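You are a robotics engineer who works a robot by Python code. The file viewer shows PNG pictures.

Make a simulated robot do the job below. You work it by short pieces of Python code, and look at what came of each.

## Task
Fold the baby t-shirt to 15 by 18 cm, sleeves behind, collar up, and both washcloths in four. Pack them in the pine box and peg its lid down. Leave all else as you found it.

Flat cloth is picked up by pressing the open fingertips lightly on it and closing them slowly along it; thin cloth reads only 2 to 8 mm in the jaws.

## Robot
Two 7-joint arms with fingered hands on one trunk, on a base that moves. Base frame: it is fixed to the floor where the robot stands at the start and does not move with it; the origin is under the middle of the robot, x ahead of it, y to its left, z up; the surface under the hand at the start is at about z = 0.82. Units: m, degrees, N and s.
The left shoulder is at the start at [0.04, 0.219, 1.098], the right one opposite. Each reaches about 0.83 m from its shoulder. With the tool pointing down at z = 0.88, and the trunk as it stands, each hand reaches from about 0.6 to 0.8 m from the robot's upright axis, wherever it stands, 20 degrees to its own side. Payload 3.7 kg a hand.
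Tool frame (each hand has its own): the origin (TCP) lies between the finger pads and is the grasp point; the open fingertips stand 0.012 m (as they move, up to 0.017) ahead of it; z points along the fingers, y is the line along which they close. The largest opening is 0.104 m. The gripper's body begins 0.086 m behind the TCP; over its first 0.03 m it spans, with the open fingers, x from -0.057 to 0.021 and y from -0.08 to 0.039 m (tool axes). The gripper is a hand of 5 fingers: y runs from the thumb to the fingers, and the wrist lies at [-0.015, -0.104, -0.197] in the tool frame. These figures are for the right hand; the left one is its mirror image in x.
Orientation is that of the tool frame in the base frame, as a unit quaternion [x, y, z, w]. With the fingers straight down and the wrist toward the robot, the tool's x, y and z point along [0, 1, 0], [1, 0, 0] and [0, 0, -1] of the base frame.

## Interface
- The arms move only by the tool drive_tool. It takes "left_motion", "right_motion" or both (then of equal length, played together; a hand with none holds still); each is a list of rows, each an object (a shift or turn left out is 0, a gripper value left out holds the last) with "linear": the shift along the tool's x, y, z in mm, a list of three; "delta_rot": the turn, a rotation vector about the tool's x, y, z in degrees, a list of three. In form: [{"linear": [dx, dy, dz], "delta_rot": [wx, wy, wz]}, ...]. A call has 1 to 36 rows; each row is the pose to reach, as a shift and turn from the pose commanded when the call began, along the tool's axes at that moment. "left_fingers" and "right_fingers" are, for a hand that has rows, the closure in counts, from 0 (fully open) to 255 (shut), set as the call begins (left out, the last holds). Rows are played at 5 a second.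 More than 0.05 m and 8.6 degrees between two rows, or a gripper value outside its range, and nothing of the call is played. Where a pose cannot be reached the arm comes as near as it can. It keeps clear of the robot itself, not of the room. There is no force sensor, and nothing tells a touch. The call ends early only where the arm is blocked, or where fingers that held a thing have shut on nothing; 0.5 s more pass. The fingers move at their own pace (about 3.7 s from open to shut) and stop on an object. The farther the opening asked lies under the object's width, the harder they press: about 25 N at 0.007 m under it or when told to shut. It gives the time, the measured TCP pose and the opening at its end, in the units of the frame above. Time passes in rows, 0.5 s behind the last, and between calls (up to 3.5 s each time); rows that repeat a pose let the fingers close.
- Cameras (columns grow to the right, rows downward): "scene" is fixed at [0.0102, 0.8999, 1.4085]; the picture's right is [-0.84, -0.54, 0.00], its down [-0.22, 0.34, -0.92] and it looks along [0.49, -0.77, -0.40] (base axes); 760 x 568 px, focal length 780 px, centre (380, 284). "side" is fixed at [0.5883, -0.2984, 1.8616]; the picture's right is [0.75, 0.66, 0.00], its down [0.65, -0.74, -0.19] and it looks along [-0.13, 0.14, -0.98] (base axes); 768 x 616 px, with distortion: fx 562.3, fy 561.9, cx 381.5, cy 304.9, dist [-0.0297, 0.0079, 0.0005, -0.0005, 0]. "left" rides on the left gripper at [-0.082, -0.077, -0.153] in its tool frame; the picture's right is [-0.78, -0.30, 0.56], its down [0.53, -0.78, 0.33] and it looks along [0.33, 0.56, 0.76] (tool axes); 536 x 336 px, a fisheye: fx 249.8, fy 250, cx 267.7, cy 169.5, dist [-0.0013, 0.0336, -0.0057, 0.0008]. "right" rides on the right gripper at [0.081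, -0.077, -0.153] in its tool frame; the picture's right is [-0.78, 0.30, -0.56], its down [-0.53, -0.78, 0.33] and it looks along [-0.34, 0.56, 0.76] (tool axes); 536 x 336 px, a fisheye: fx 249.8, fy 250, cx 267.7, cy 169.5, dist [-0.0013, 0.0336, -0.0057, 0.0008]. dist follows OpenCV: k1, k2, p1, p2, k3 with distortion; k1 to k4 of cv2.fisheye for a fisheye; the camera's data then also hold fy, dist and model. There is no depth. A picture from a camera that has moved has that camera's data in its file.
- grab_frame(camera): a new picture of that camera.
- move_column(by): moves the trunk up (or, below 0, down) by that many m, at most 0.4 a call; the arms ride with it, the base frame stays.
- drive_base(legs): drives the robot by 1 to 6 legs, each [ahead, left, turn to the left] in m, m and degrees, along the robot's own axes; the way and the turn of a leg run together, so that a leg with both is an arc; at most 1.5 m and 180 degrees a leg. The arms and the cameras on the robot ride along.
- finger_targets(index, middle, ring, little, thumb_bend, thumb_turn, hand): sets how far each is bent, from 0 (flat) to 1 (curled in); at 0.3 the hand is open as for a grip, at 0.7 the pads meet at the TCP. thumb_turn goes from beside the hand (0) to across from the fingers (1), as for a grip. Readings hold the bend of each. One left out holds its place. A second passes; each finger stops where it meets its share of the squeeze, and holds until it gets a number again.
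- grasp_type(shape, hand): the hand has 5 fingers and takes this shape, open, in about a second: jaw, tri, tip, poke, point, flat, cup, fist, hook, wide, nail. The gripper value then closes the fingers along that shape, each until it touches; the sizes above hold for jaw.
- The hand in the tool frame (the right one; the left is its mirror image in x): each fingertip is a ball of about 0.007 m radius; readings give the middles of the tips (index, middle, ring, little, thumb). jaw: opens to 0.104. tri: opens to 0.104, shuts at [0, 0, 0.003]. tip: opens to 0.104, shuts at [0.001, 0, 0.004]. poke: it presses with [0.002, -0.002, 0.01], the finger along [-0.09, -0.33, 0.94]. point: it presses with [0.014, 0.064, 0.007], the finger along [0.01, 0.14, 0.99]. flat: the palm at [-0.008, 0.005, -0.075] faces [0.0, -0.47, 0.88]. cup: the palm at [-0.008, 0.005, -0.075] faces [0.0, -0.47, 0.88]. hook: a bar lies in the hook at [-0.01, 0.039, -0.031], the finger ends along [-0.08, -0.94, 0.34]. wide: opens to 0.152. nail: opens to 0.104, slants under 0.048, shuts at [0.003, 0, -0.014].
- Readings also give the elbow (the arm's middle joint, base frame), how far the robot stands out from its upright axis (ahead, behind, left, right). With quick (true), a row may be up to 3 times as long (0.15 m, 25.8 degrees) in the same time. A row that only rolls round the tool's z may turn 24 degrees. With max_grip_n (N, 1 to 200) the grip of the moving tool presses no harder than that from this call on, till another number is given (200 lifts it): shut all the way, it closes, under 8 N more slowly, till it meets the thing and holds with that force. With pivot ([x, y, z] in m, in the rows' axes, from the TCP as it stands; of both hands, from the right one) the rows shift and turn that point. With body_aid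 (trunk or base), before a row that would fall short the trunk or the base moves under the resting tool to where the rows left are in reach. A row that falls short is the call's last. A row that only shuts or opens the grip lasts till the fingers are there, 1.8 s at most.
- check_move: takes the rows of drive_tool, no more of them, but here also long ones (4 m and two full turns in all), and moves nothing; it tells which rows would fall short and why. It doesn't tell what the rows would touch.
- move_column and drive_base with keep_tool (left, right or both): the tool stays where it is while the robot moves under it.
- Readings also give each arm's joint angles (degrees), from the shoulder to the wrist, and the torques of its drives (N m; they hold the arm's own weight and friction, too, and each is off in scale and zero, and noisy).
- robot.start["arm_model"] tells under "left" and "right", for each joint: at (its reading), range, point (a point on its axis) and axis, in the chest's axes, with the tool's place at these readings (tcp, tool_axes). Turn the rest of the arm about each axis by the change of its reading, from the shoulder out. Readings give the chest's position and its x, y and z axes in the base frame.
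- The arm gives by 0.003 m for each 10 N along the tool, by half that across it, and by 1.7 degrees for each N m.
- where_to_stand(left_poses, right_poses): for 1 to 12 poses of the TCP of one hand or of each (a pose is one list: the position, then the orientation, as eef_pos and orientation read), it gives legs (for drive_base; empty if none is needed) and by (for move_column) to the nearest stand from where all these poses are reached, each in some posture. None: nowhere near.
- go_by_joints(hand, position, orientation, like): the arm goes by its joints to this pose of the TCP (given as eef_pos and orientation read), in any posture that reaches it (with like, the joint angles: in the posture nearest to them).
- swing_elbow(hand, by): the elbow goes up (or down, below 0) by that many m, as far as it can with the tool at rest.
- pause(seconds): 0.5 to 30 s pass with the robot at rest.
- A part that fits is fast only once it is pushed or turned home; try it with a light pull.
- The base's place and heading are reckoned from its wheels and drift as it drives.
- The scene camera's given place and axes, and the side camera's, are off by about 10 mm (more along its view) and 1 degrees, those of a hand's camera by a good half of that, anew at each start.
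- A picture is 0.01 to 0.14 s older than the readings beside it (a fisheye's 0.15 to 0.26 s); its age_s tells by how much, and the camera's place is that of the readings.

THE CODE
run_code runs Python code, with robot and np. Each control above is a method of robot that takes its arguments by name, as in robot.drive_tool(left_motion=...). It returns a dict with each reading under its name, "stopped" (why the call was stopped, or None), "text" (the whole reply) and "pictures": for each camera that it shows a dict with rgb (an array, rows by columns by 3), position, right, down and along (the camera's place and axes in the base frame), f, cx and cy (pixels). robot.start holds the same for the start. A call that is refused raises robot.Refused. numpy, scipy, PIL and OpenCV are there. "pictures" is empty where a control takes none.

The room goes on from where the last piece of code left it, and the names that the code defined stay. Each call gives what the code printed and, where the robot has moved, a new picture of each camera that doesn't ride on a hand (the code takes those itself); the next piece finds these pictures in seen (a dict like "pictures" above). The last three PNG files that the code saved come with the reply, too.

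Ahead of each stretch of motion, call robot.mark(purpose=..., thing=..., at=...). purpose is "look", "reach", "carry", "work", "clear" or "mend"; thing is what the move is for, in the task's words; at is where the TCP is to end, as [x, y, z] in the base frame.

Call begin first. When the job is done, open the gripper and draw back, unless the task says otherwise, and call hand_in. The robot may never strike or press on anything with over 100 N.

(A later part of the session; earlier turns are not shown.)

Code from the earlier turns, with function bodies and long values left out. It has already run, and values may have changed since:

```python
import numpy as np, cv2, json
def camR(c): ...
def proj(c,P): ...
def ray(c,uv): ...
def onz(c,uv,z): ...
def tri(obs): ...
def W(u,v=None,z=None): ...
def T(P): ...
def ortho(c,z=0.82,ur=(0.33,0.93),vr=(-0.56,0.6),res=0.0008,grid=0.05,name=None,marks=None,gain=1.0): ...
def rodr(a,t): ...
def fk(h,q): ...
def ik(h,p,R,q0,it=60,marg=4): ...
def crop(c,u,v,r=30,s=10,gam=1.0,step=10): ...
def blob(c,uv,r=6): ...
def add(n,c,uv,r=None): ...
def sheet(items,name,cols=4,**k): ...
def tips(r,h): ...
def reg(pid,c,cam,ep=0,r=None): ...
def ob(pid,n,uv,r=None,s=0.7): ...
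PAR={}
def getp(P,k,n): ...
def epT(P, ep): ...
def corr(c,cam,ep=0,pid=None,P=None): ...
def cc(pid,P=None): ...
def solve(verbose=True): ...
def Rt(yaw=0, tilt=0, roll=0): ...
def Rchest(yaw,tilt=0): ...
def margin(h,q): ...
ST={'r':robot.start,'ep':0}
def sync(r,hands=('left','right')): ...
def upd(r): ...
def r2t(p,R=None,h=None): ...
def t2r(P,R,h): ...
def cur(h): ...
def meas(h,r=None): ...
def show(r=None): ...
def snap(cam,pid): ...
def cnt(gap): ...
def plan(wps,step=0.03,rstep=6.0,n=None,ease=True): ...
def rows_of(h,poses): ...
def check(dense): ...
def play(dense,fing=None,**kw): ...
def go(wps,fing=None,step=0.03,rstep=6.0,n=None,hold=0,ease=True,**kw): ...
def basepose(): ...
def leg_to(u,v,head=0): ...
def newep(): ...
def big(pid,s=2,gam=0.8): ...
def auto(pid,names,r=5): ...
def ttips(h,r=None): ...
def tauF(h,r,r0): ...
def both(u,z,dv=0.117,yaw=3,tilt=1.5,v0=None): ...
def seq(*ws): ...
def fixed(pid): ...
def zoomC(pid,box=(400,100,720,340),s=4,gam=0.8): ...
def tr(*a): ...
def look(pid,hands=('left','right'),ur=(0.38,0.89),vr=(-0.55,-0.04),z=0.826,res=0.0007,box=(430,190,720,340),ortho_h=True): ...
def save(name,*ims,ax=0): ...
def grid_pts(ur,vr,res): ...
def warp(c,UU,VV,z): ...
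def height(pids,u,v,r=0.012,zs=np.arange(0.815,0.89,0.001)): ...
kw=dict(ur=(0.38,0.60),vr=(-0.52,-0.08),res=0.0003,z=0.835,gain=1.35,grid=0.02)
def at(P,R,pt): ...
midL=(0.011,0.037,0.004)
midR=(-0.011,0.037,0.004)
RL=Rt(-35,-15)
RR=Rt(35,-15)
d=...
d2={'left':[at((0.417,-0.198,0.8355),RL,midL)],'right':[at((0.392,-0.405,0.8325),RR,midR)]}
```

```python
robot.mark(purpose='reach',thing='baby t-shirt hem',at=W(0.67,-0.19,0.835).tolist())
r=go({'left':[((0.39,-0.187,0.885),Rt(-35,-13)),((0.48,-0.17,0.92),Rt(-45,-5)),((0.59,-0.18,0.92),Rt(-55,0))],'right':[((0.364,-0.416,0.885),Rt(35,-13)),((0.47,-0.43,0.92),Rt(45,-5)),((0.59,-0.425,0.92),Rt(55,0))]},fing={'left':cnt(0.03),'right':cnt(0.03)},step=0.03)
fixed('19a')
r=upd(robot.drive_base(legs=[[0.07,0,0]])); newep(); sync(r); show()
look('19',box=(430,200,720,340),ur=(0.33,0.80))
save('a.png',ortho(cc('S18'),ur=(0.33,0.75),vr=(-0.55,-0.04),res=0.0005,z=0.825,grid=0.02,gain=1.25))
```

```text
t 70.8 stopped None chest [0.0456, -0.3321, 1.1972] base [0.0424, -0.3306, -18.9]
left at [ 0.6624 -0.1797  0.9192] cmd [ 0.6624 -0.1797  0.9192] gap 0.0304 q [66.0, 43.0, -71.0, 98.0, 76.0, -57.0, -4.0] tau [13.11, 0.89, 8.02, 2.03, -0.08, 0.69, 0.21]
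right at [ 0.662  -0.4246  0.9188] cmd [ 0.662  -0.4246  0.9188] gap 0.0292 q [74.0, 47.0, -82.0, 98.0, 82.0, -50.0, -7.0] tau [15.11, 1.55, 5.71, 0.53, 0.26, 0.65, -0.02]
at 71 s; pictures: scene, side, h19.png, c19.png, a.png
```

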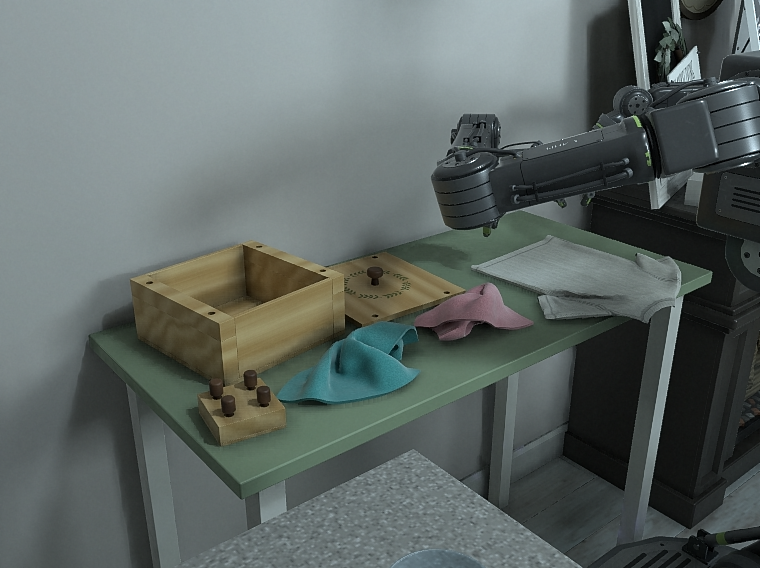

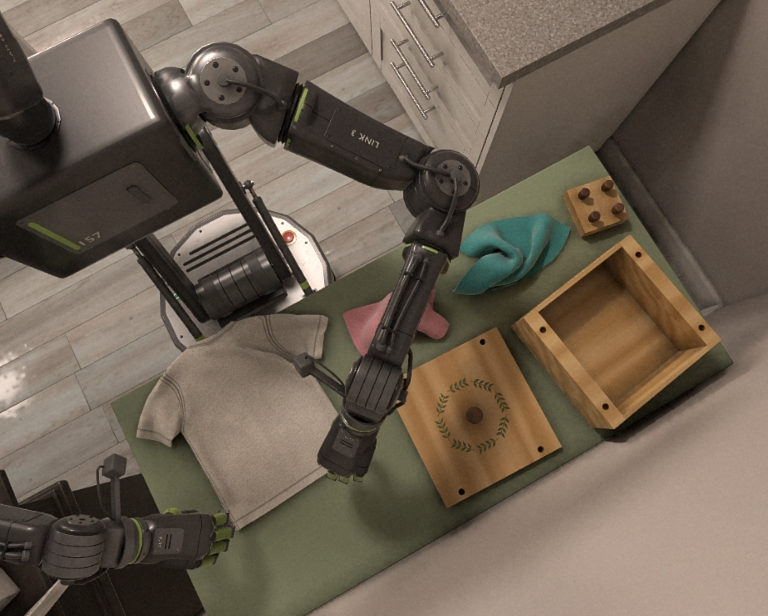

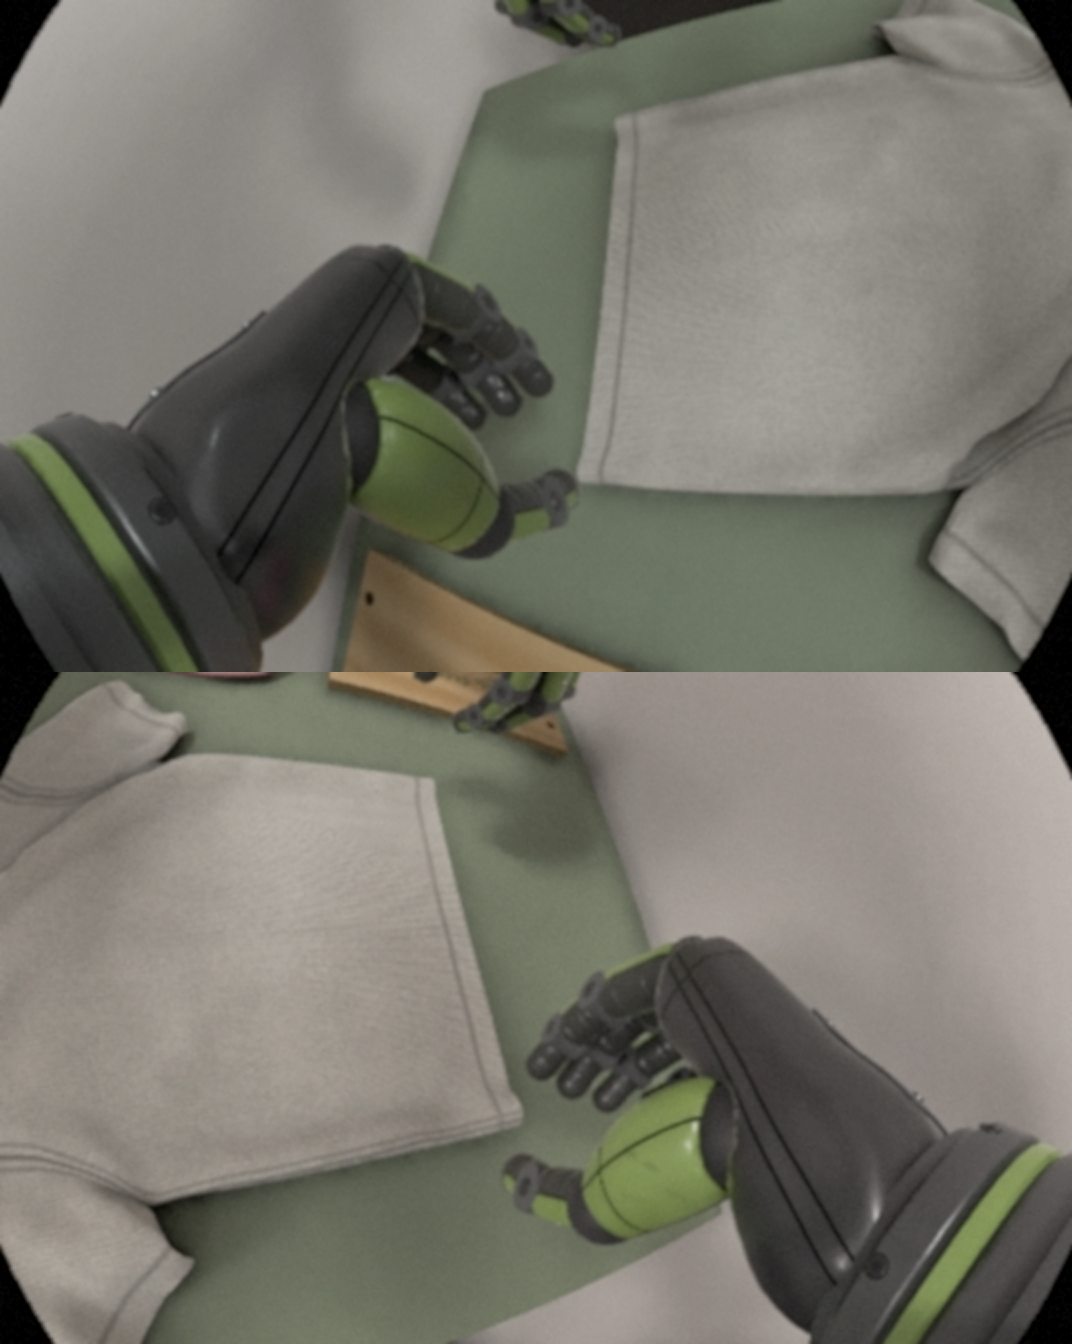

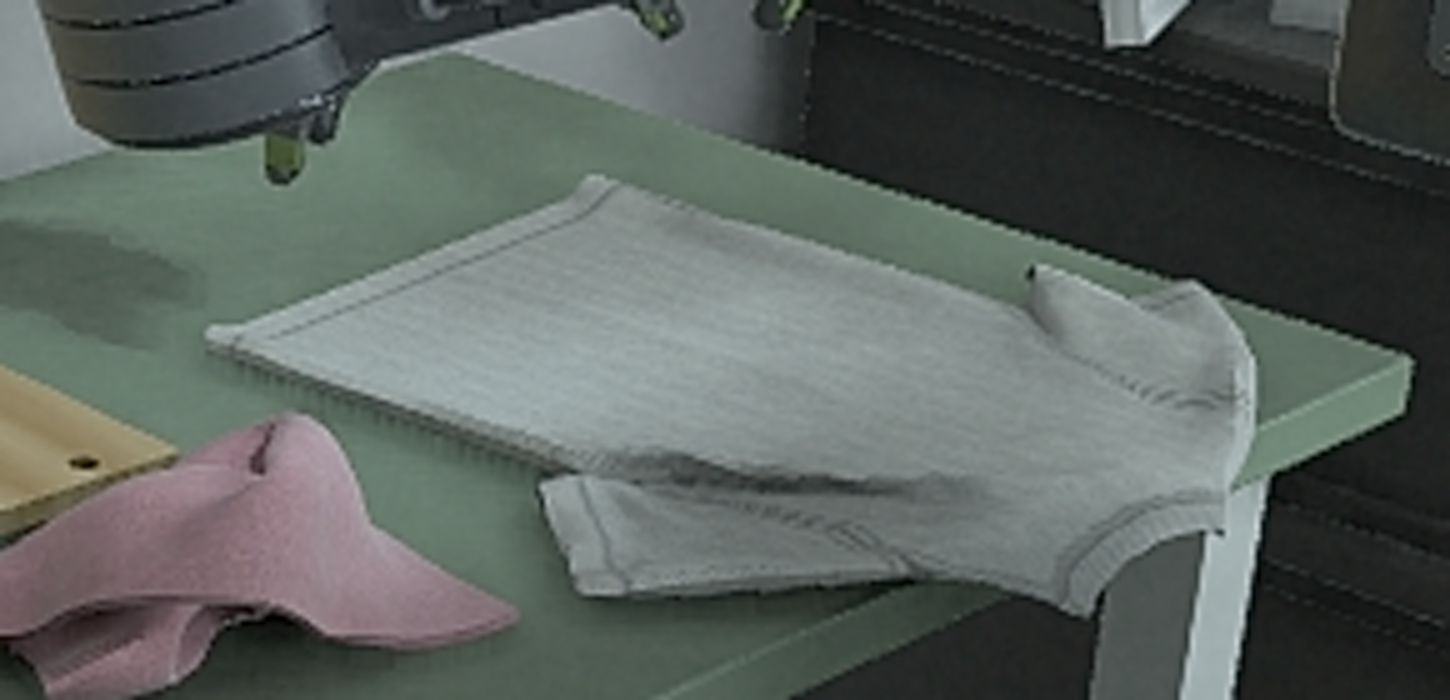

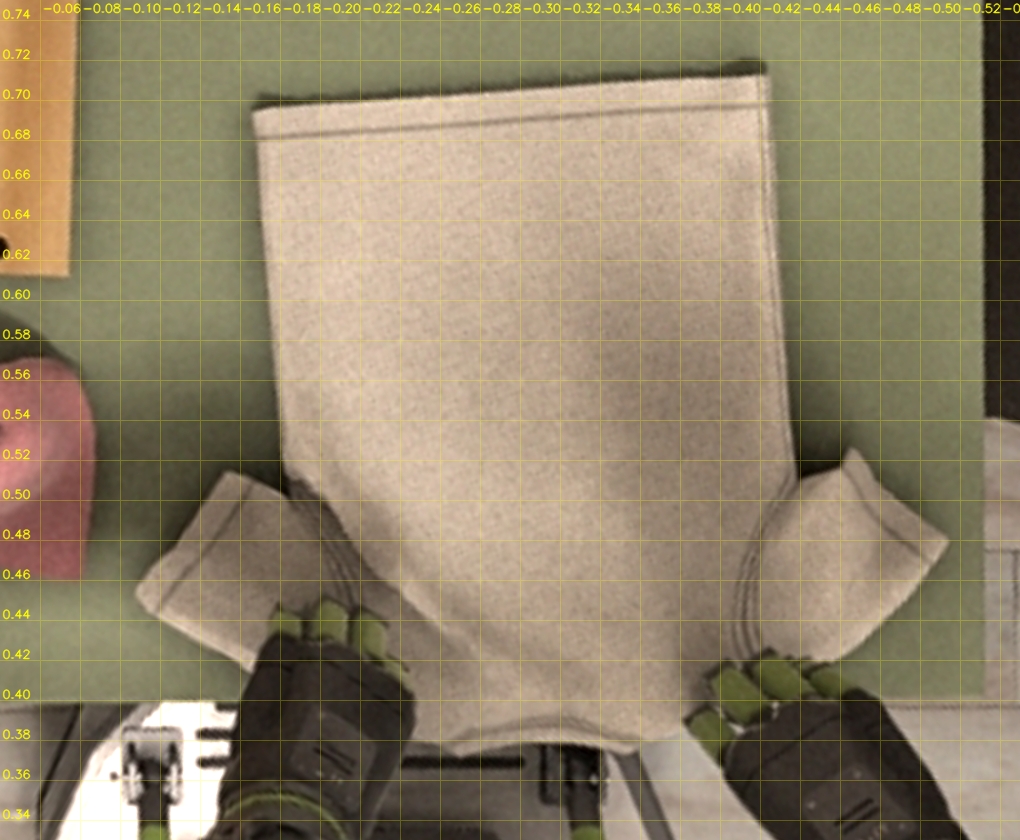

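```python
ob('L19','lFR',(185,299),5); ob('R19','lFR',(275,26.5),3,s=1.2); ob('L19','tBR',(242,45.5),s=1.5)
ob('S18','hL19',(361,451),s=1); ob('R19','hL19',(217.5,53),s=1); ob('C19','hL19',(471.3,266.3),s=1.2)
ob('S18','hR19',(237.5,531),s=1.2); ob('L19','hR19',(307.5,59),s=1.2); ob('R19','hR19',(262,225),s=1.5); ob('C19','hR19',(549,235),s=1.5)
solve(False); print(PAR[('ep',3)],T(PAR[('pt','hL19')]),T(PAR[('pt','hR19')]),PAR[('arm','left')],PAR[('arm','right')]); show()
fL=(0.002,0.0205,0.004); fR=(-0.002,0.0205,0.004)
RL=Rt(-75,0); RR=Rt(65,0)
d=plan({'left':[at((0.679,-0.204,0.86),RL,fL),at((0.679,-0.204,0.8305),RL,fL)],'right':[at((0.693,-0.392,0.86),RR,fR),at((0.693,-0.392,0.8275),RR,fR)]},step=0.015)
d2={'left':[at((0.772,-0.210,0.8305),RL,fL)],'right':[at((0.768,-0.397,0.8275),RR,fR)]}
print(check({h:d[h]+d2[h] for h in d})[:400]); rfree=ST['r']
r=play(d,fing={'left':cnt(0.026),'right':cnt(0.026)}); show()
for h in('left','right'): print(ttips(h),tauF(h,r,rfree))
```

```text
[-0.0004  0.0048 -0.0074] [ 0.6966 -0.1673  0.8292] [ 0.7138 -0.4219  0.8301] [ 0.0007  0.0007 -0.0014] [-0.0004 -0.0004  0.0022]
t 70.8 stopped None chest [0.0456, -0.3321, 1.1972] base [0.0424, -0.3306, -18.9]
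left at [ 0.6635 -0.181   0.9191] cmd [ 0.6635 -0.181   0.9191] gap 0.0304 q [66.0, 43.0, -71.0, 98.0, 76.0, -57.0, -4.0] tau [13.11, 0.89, 8.02, 2.03, -0.08, 0.69, 0.21]
right at [ 0.6633 -0.4258  0.9188] cmd [ 0.6633 -0.4258  0.9188] gap 0.0292 q [74.0, 47.0, -82.0, 98.0, 82.0, -50.0, -7.0] tau [15.11, 1.55, 5.71, 0.53, 0.26, 0.65, -0.02]
every row is in reach
left fingertips at the last pose, as now bent (base frame): [[0.649, -0.458, 0.833], [0.666, -0.46, 0.833], [0.682, -0.462, 0.837], [0.698, -0.465, 0.849], [0.658, -0.414, 0.834]]
right fingertips at the last pose, as now bent (base frame): [[0.588, -0.625, 0.826], [0.6, -0.637, 0.826], [0.613, -0.648, 0.83], [0.625, -0.657, 0.842], [0.561, -0.661, 0.827]]
t 73.1 stopped None chest [0.0439, -0.3314, 1.1973] base [0.0422, -0.3306, -18.9]
left at [ 0.6711 -0.1853  0.8371] cmd [ 0.6718 -0.1847  0.8345] gap 0.0258 q [59.0, 36.0, -71.0, 80.0, 90.0, -56.0, -42.0] tau [11.81, 0.17, 6.17, 1.52, 0.21, 0.24, 0.09]
right at [ 0.6815 -0.4092  0.8332] cmd [ 0.6825 -0.4097  0.8315] gap 0.0258 q [65.0, 38.0, -82.0, 81.0, 90.0, -46.0, -30.0] tau [14.36, 1.03, 4.53, 0.55, 0.47, 0.23, -0.1]
[[ 0.6706 -0.2054  0.8331]
 [ 0.6868 -0.202   0.8335]
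 [ 0.7031 -0.1981  0.8375]
 [ 0.719  -0.196   0.8496]
 [ 0.6664 -0.1657  0.834 ]] [0.2423 1.1796 3.5754]
[[ 0.6843 -0.3891  0.8295]
 [ 0.6998 -0.3965  0.8303]
 [ 0.7136 -0.4068  0.8336]
 [ 0.7286 -0.4106  0.8449]
 [ 0.6735 -0.4252  0.8316]] [ 0.8061 -0.5911  1.6525]
at 73 s; pictures: scene, side
```

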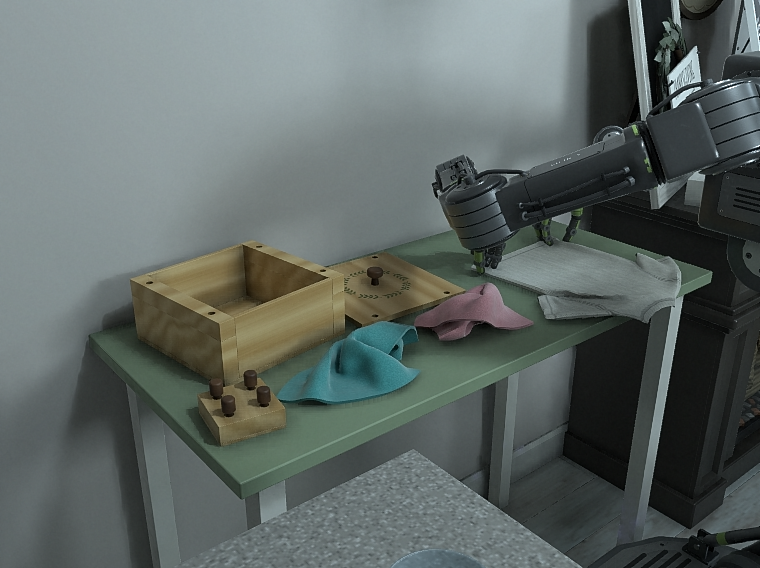

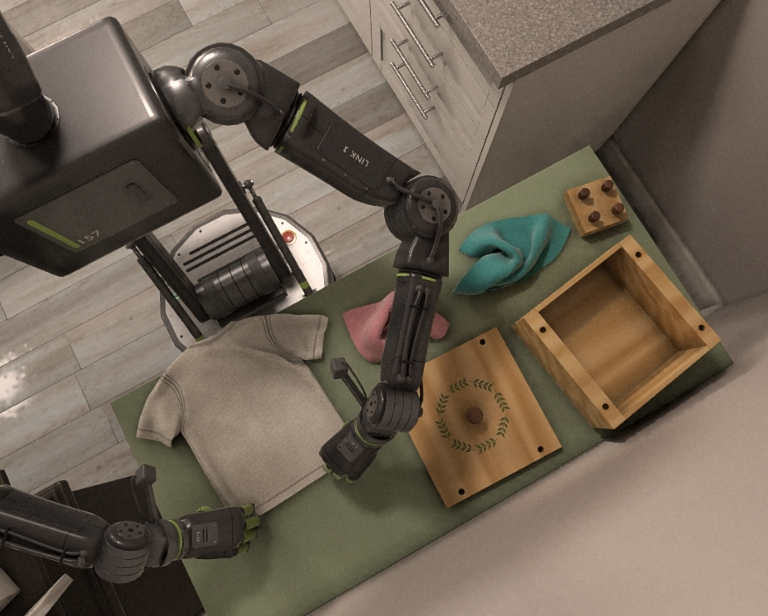

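```python
robot.mark(purpose='work',thing='baby t-shirt',at=W(d2['left'][0][0]).tolist())
r=go(d2,step=0.01); show(); look('20',box=(430,200,720,340),ur=(0.36,0.83))
save('a.png',ortho(cc('S20'),ur=(0.38,0.83),vr=(-0.55,-0.04),res=0.0005,z=0.825,grid=0.02,gain=1.25))
```

```text
t 75.9 stopped None chest [0.0435, -0.3314, 1.1977] base [0.0422, -0.3305, -18.9]
left at [ 0.7641 -0.1916  0.8384] cmd [ 0.7648 -0.1907  0.8345] gap 0.026 q [66.0, 18.0, -67.0, 42.0, 97.0, -63.0, -64.0] tau [13.88, -0.63, 3.82, 1.36, -0.24, 0.35, 0.04]
right at [ 0.7561 -0.4145  0.8334] cmd [ 0.7575 -0.4147  0.8315] gap 0.0189 q [67.0, 25.0, -78.0, 54.0, 100.0, -52.0, -49.0] tau [16.52, 0.57, 3.15, 0.37, 0.34, 0.33, -0.17]
at 76 s; pictures: scene, side, h20.png, c20.png, a.png
```

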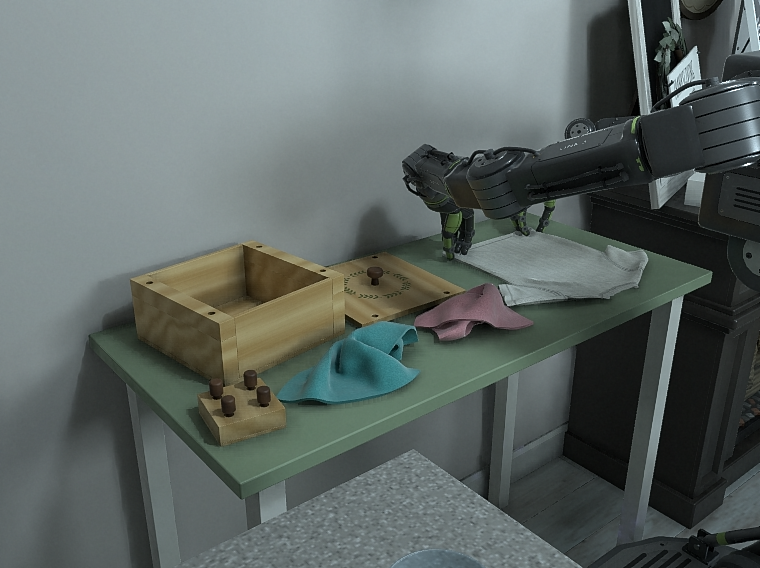

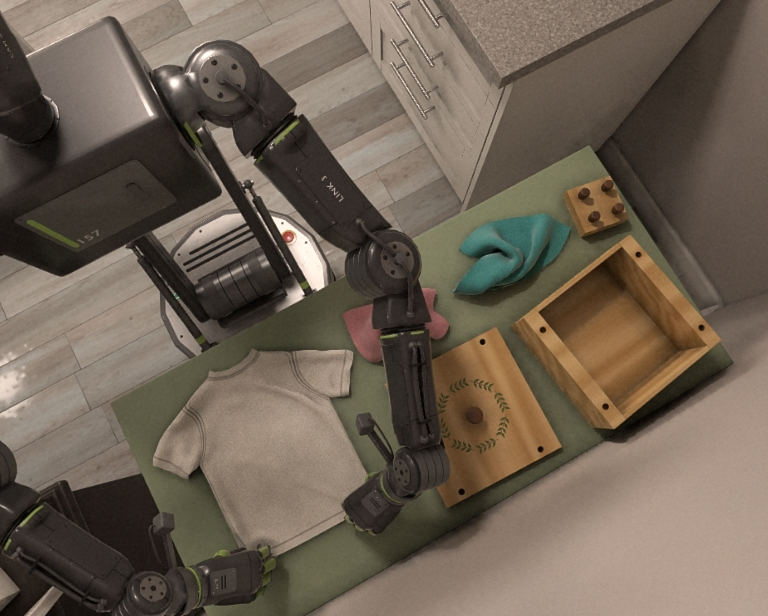

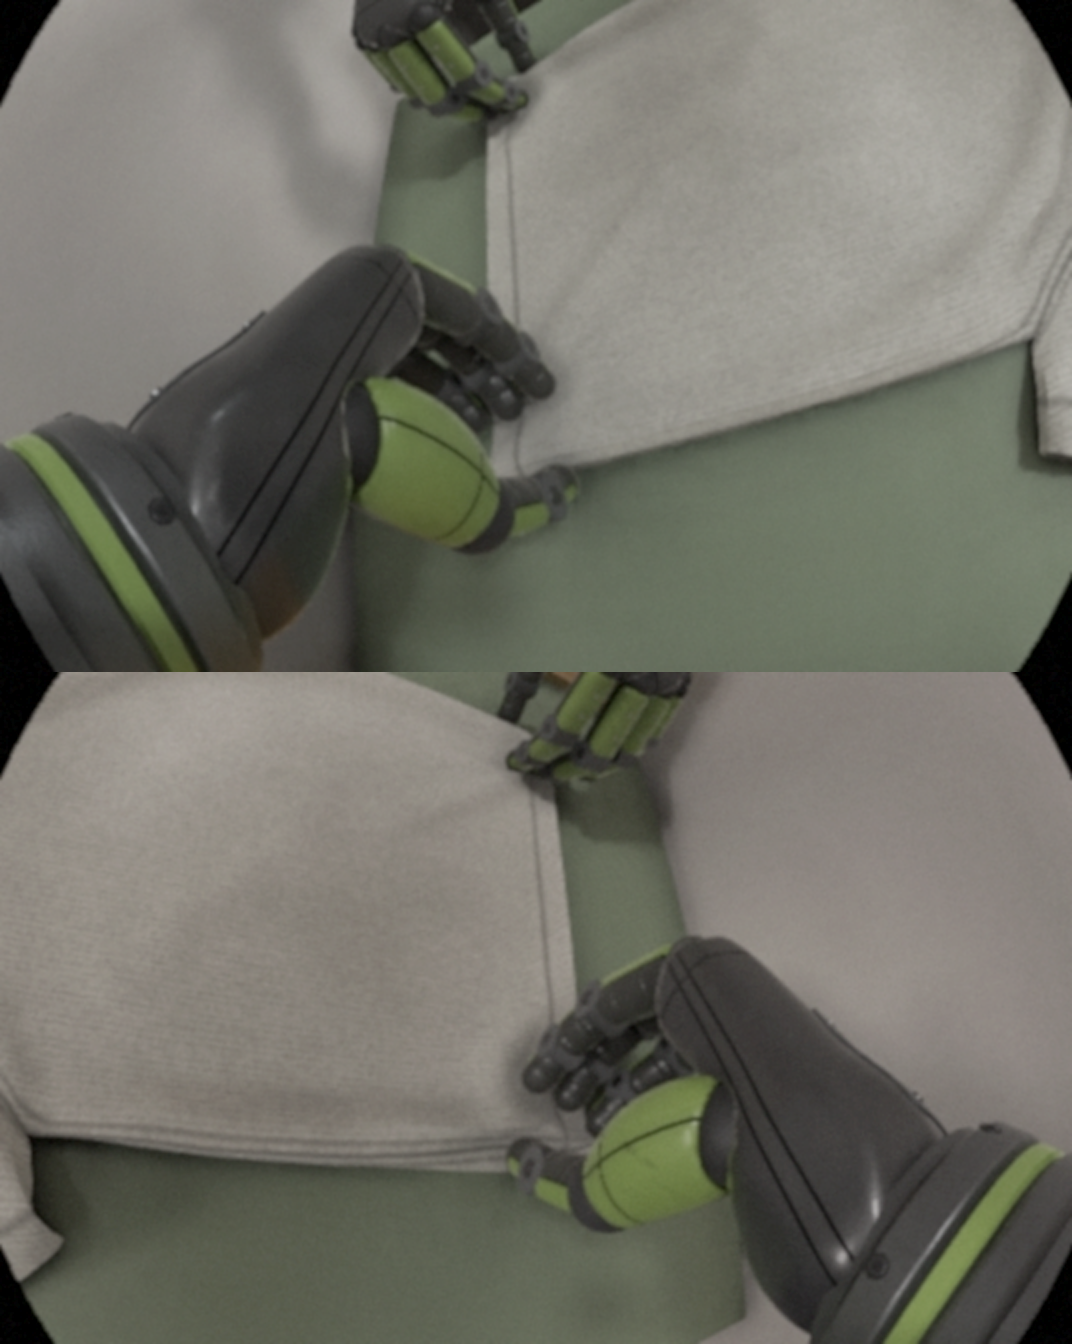

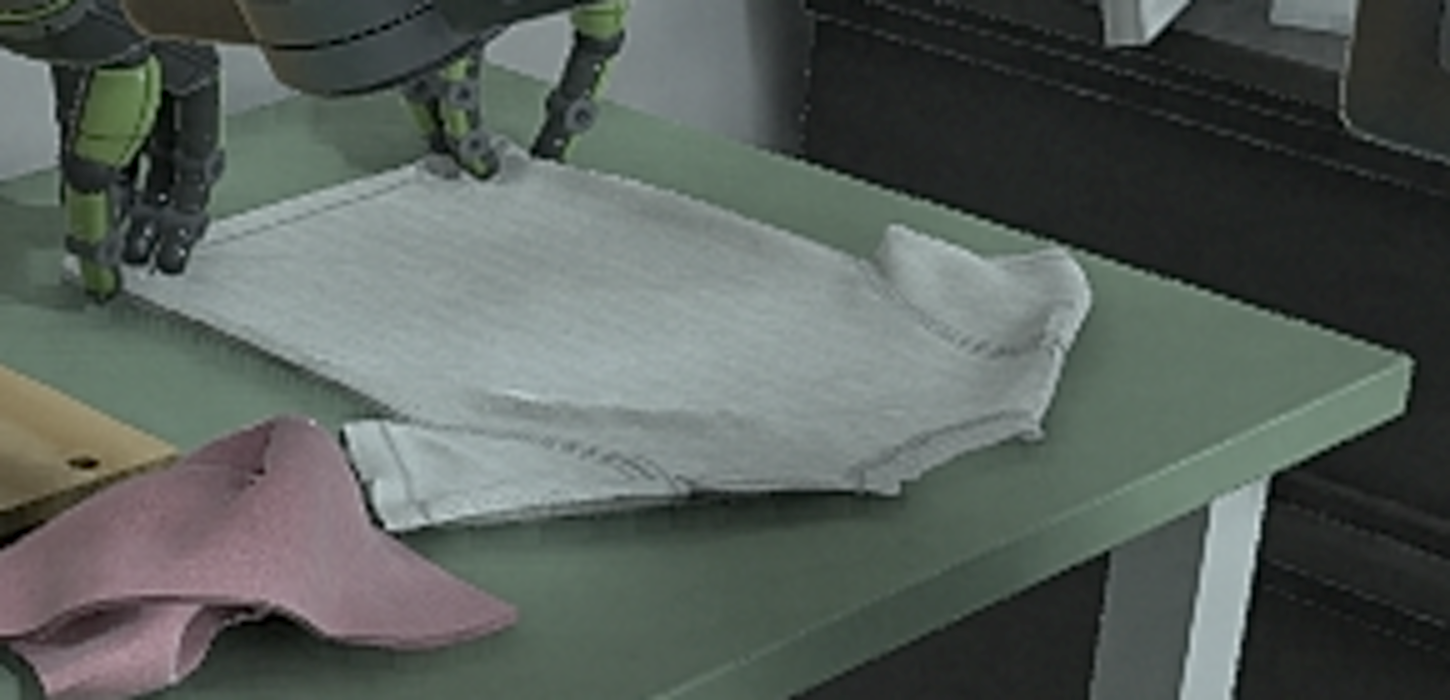

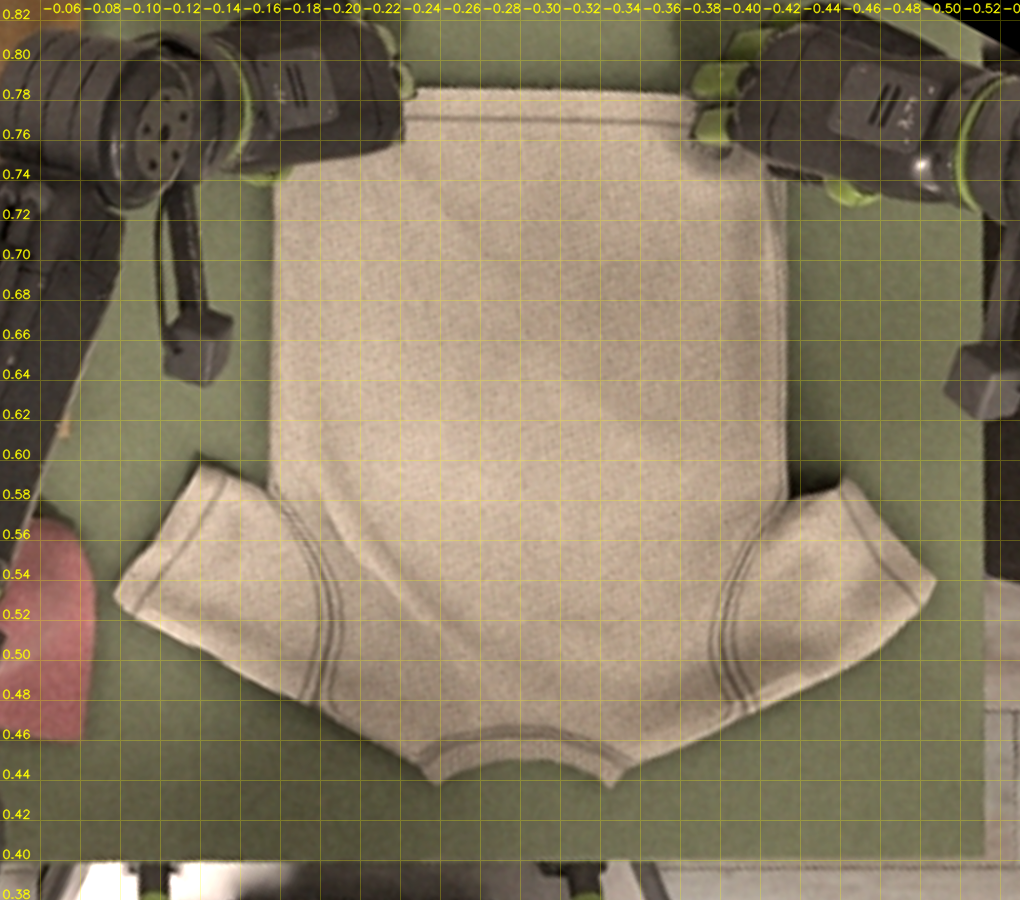

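```python
robot.mark(purpose='reach',thing='baby t-shirt sleeve',at=W(0.533,-0.127,0.832).tolist())
RS=Rt(62,1.5); pS=(0.533,-0.128)
p0,R0_=cur('right')
d=plan({'right':[((p0[0]-0.005,p0[1],0.865),R0_),((0.62,-0.37,0.885),Rt(65)),((0.53,-0.25,0.88),Rt(64)),((0.528,-0.145,0.868),RS),((pS[0],pS[1],0.848),RS)]},step=0.028); print(check(d)[:300])
r=play(d,fing={'right':cnt(0.03)}); show(); rfree=r
snap('right','R21'); fixed('21')
kw=dict(ur=(0.45,0.63),vr=(-0.24,-0.04),res=0.0003,z=0.826,gain=1.4,grid=0.02,marks=ttips('right'))
save('a1.png',ortho(cc('R21'),**kw),ortho(cc('S20'),**kw),ax=1); save('h1.png',big('R21'))
```

```text
every row is in reach
right fingertips at the last pose, as now bent (base frame): [[0.467, -0.285, 0.842], [0.478, -0.298, 0.843], [0.486, -0.313, 0.846], [0.497, -0.323, 0.858], [0.447, -0.311, 0.843]]
t 81.5 stopped None chest [0.0443, -0.3307, 1.1982] base [0.0422, -0.3306, -18.9]
left at [ 0.7653 -0.1917  0.8378] cmd [ 0.7648 -0.1907  0.8345] gap 0.0283 q [66.0, 18.0, -67.0, 42.0, 97.0, -63.0, -64.0] tau [13.52, 0.24, 3.58, 1.81, -0.16, 0.0, 0.15]
right at [ 0.532  -0.1281  0.8482] cmd [ 0.533 -0.128  0.848] gap 0.0311 q [62.0, 6.0, -89.0, 95.0, 42.0, -57.0, 33.0] tau [14.06, -2.83, 4.83, 2.28, -0.15, 0.5, 0.0]
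at 82 s; pictures: scene, side, a1.png, h1.png
```

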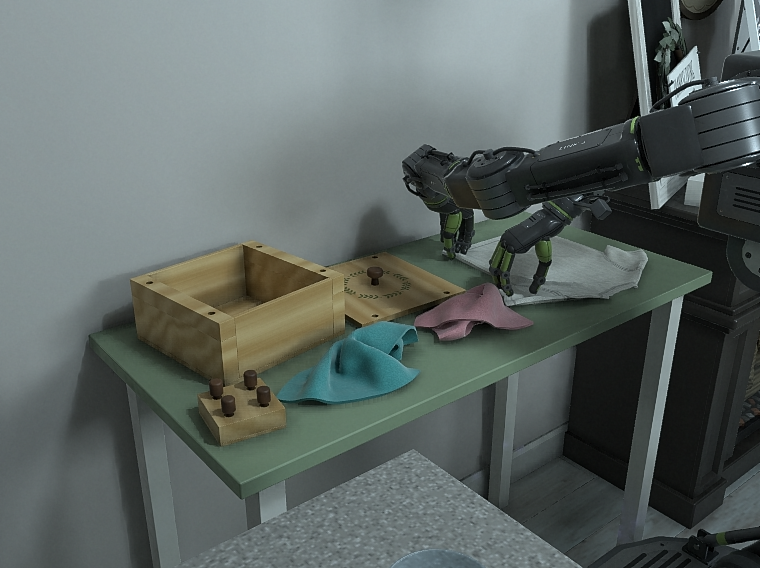

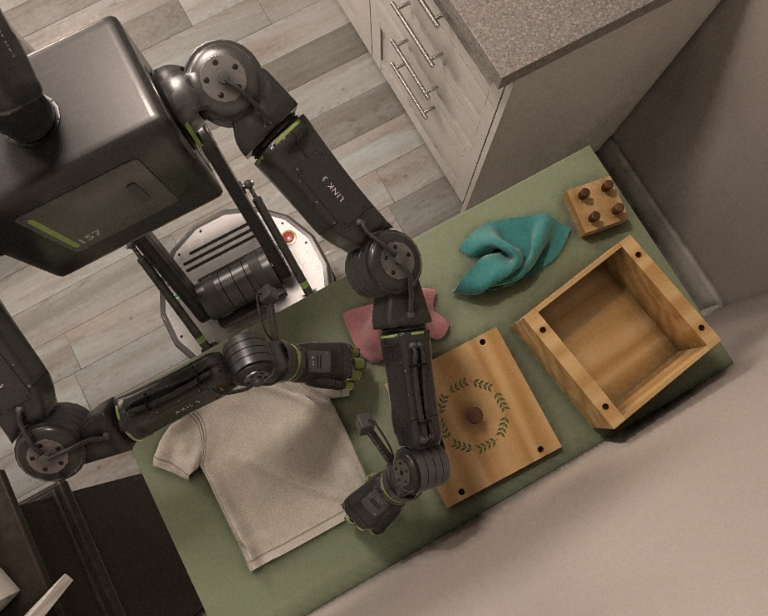

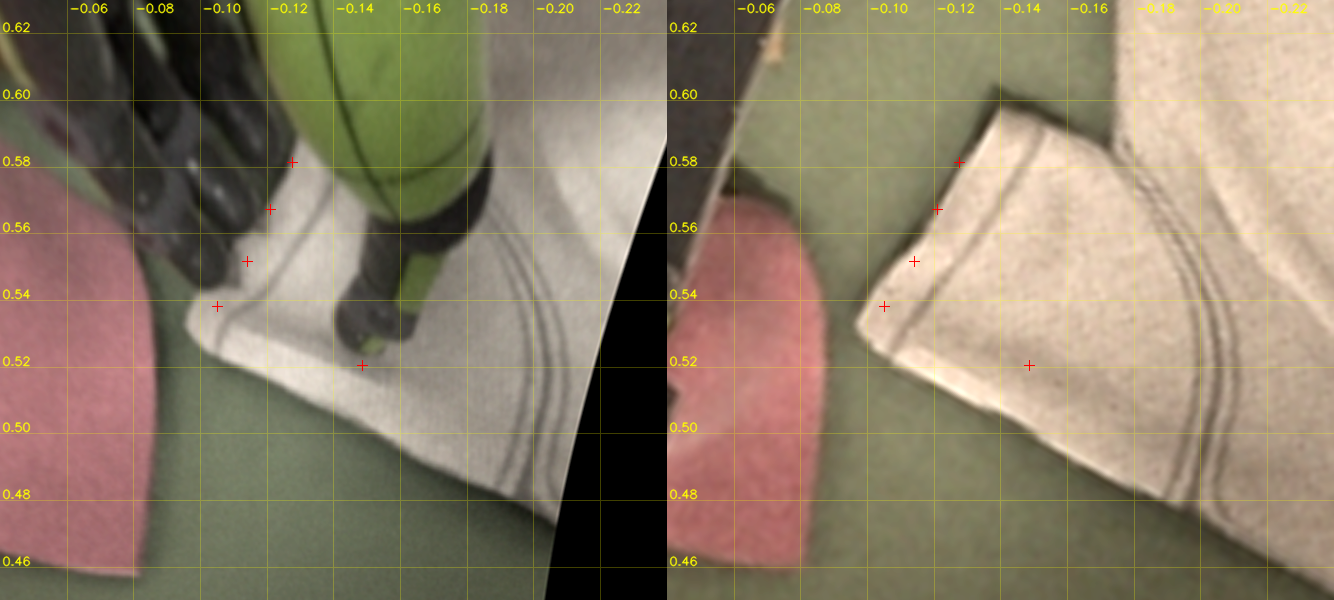

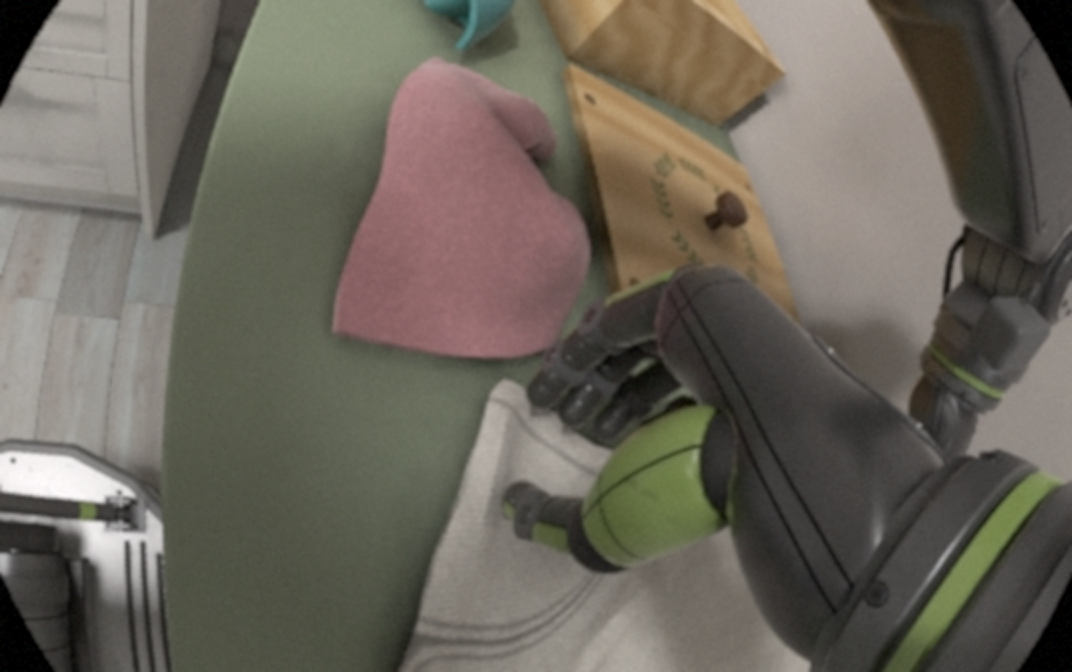

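```python
pL,_=cur('left'); RL=Rt(-75,3)
r=go({'right':[((0.533,-0.128,0.8315),RS)],'left':[((pL[0],pL[1],0.8345),RL)]},n=3); show()
def ydir(R): y=T(R[:,1]); y[2]=0; return y/np.linalg.norm(y)
r=go({'right':[(np.array((0.533,-0.128,0.8318))-0.011*ydir(RS),RS)],'left':[(np.array((pL[0],pL[1],0.835))+0.010*ydir(RL),RL)]},n=4,hold=3,fing={'left':255,'right':255}); show()
for h in('left','right'): print(ttips(h),r[h+'_bend'])
look('22',box=(430,200,720,340),ur=(0.40,0.83))
```

```text
t 83.4 stopped None chest [0.0435, -0.3304, 1.1971] base [0.0422, -0.3305, -18.9]
left at [ 0.7652 -0.1907  0.8378] cmd [ 0.7648 -0.1907  0.8345] gap 0.0212 q [65.0, 18.0, -65.0, 43.0, 98.0, -62.0, -65.0] tau [13.07, -0.83, 3.94, 1.84, 0.01, 0.34, 0.05]
right at [ 0.5323 -0.1281  0.8341] cmd [ 0.533  -0.128   0.8315] gap 0.0315 q [61.0, 6.0, -91.0, 93.0, 41.0, -55.0, 33.0] tau [12.88, -2.98, 3.68, 1.05, 0.05, 0.31, -0.1]
t 85.3 stopped None chest [0.0435, -0.3302, 1.1971] base [0.0422, -0.3306, -18.9]
left at [ 0.7671 -0.2001  0.8373] cmd [ 0.7674 -0.2004  0.835 ] gap 0.0076 q [65.0, 17.0, -65.0, 41.0, 98.0, -62.0, -65.0] tau [15.14, -1.37, 4.1, 1.69, 0.1, 0.37, 0.03]
right at [ 0.5272 -0.1366  0.835 ] cmd [ 0.5278 -0.1377  0.8318] gap 0.0 q [61.0, 7.0, -91.0, 96.0, 41.0, -55.0, 34.0] tau [11.77, -2.19, 2.83, 0.84, 0.18, 0.0, -0.18]
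[[ 0.7645 -0.2147  0.8345]
 [ 0.7797 -0.2038  0.836 ]
 [ 0.7963 -0.1996  0.8382]
 [ 0.8105 -0.1966  0.8499]
 [ 0.7663 -0.2003  0.8391]] [0.66, 0.71, 0.7, 0.7, 0.7, 1.0]
[[ 0.5227 -0.1292  0.8318]
 [ 0.5378 -0.1389  0.83  ]
 [ 0.5515 -0.1501  0.8338]
 [ 0.5665 -0.1553  0.8465]
 [ 0.5213 -0.1458  0.8308]] [0.7, 0.71, 0.71, 0.72, 0.7, 1.0]
at 85 s; pictures: scene, side, h22.png, c22.png
```

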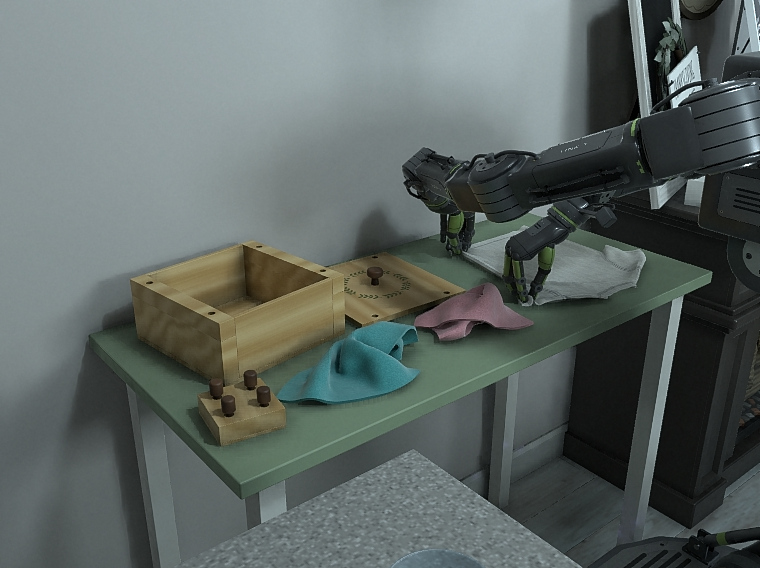

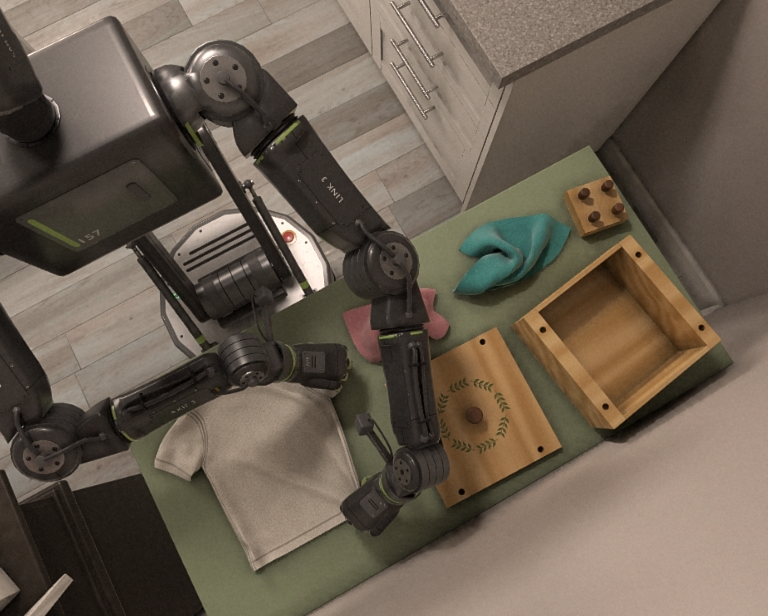

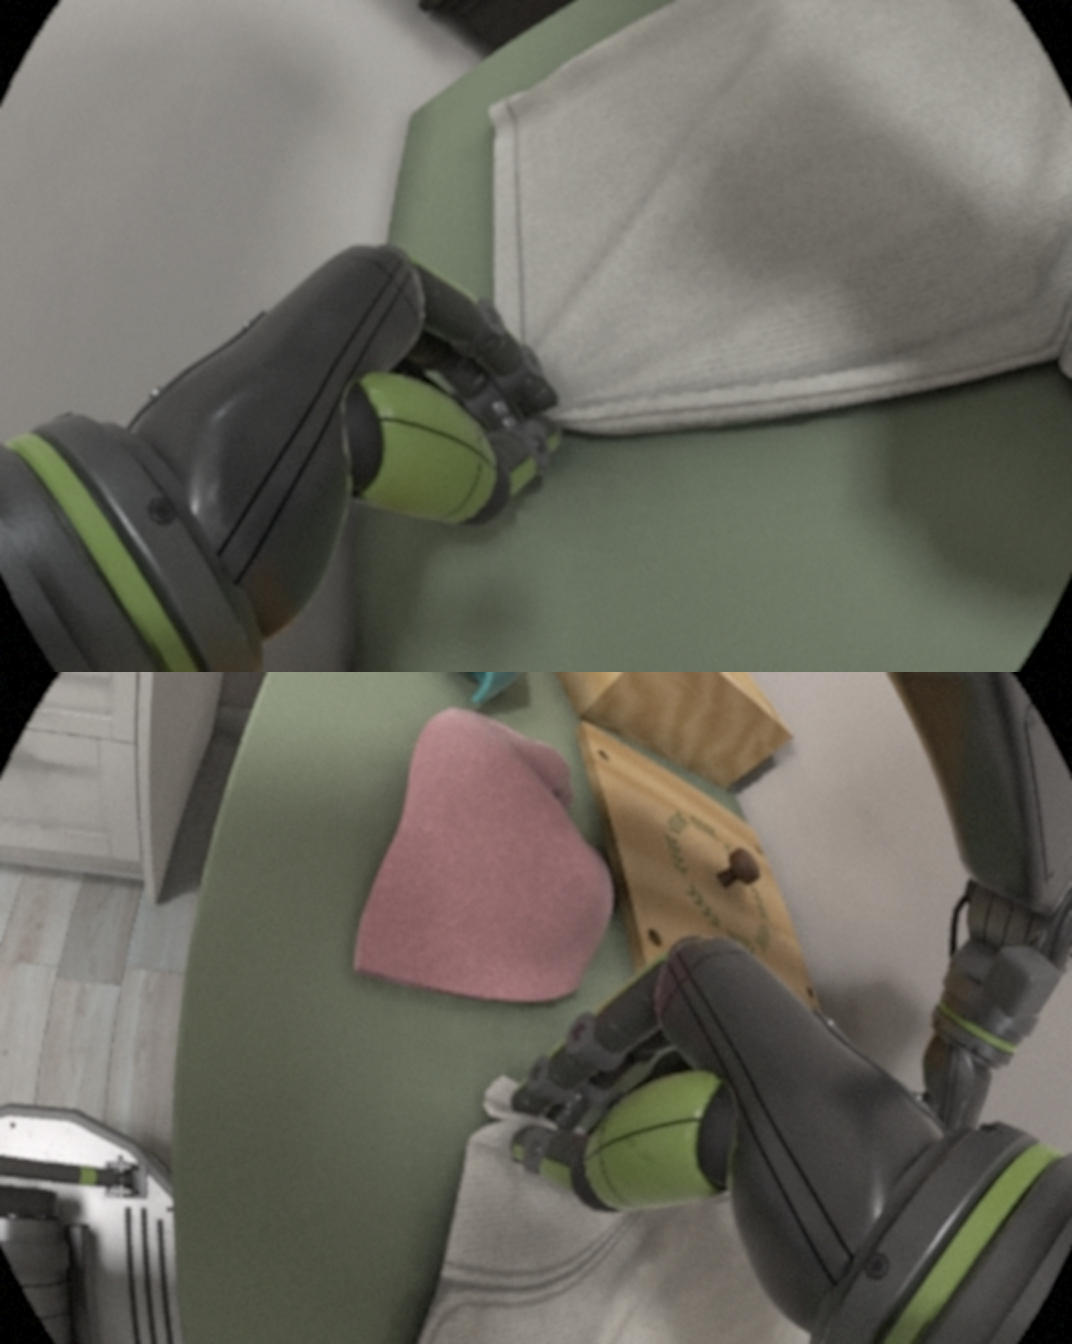

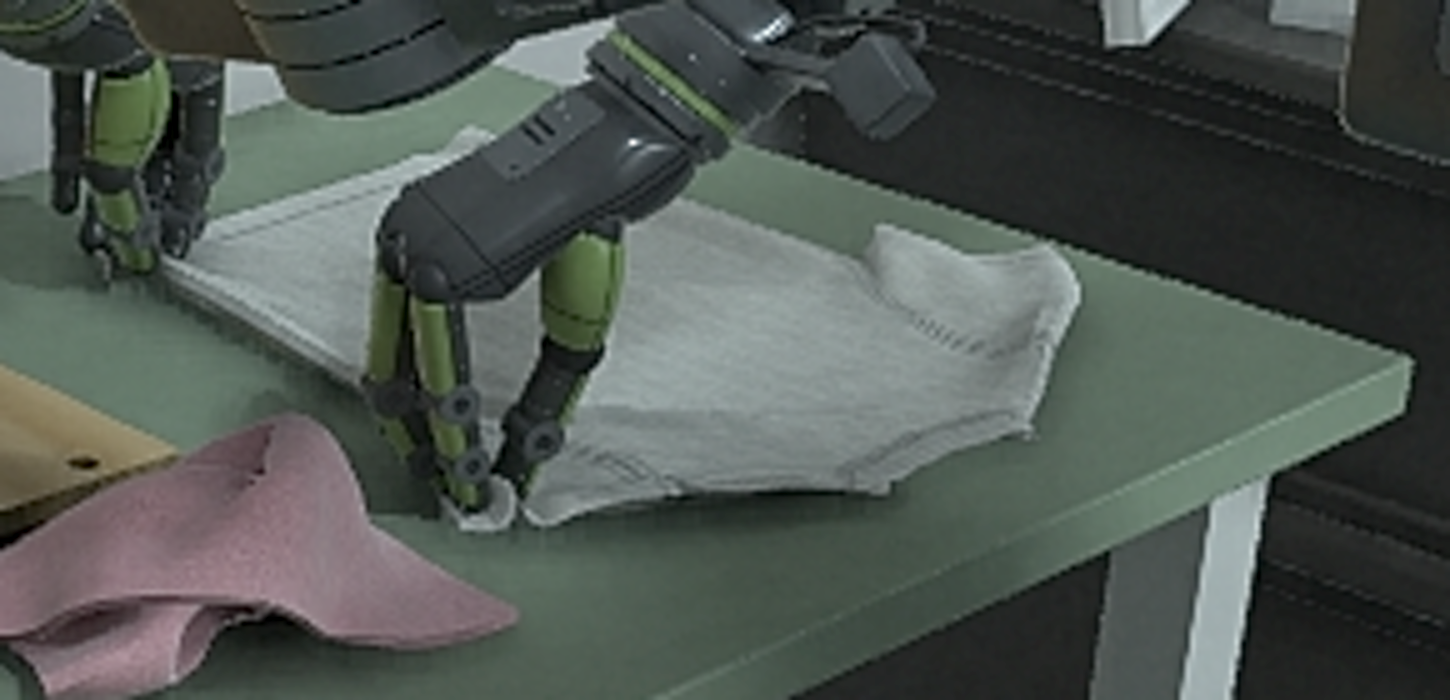

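```python
robot.mark(purpose='work',thing='baby t-shirt left side fold',at=W(0.53,-0.315,0.848).tolist())
d=plan({'left':[((0.767,-0.207,0.853),Rt(-76,3)),((0.767,-0.238,0.880),Rt(-77,3))],'right':[((0.528,-0.152,0.868),Rt(66,1.5)),((0.528,-0.215,0.918),Rt(80,0))]},step=0.012); print(check(d)[:60])
r=play(d); show(); look('23',box=(430,200,720,340),ur=(0.40,0.83))
```

```text
every row is in reach
left fingertips at the last pose, as n
t 88.9 stopped None chest [0.0451, -0.3314, 1.1967] base [0.0422, -0.3306, -18.9]
left at [ 0.7666 -0.2386  0.881 ] cmd [ 0.767 -0.238  0.88 ] gap 0.0039 q [70.0, 15.0, -68.0, 45.0, 98.0, -63.0, -59.0] tau [17.27, -0.83, 5.62, 2.65, 0.46, 0.46, 0.17]
right at [ 0.5275 -0.2153  0.9179] cmd [ 0.528 -0.215  0.918] gap 0.0 q [73.0, 22.0, -87.0, 108.0, 70.0, -55.0, 7.0] tau [14.22, -1.5, 5.07, 1.08, 0.21, 0.64, 0.0]
at 89 s; pictures: scene, side, h23.png, c23.png
```

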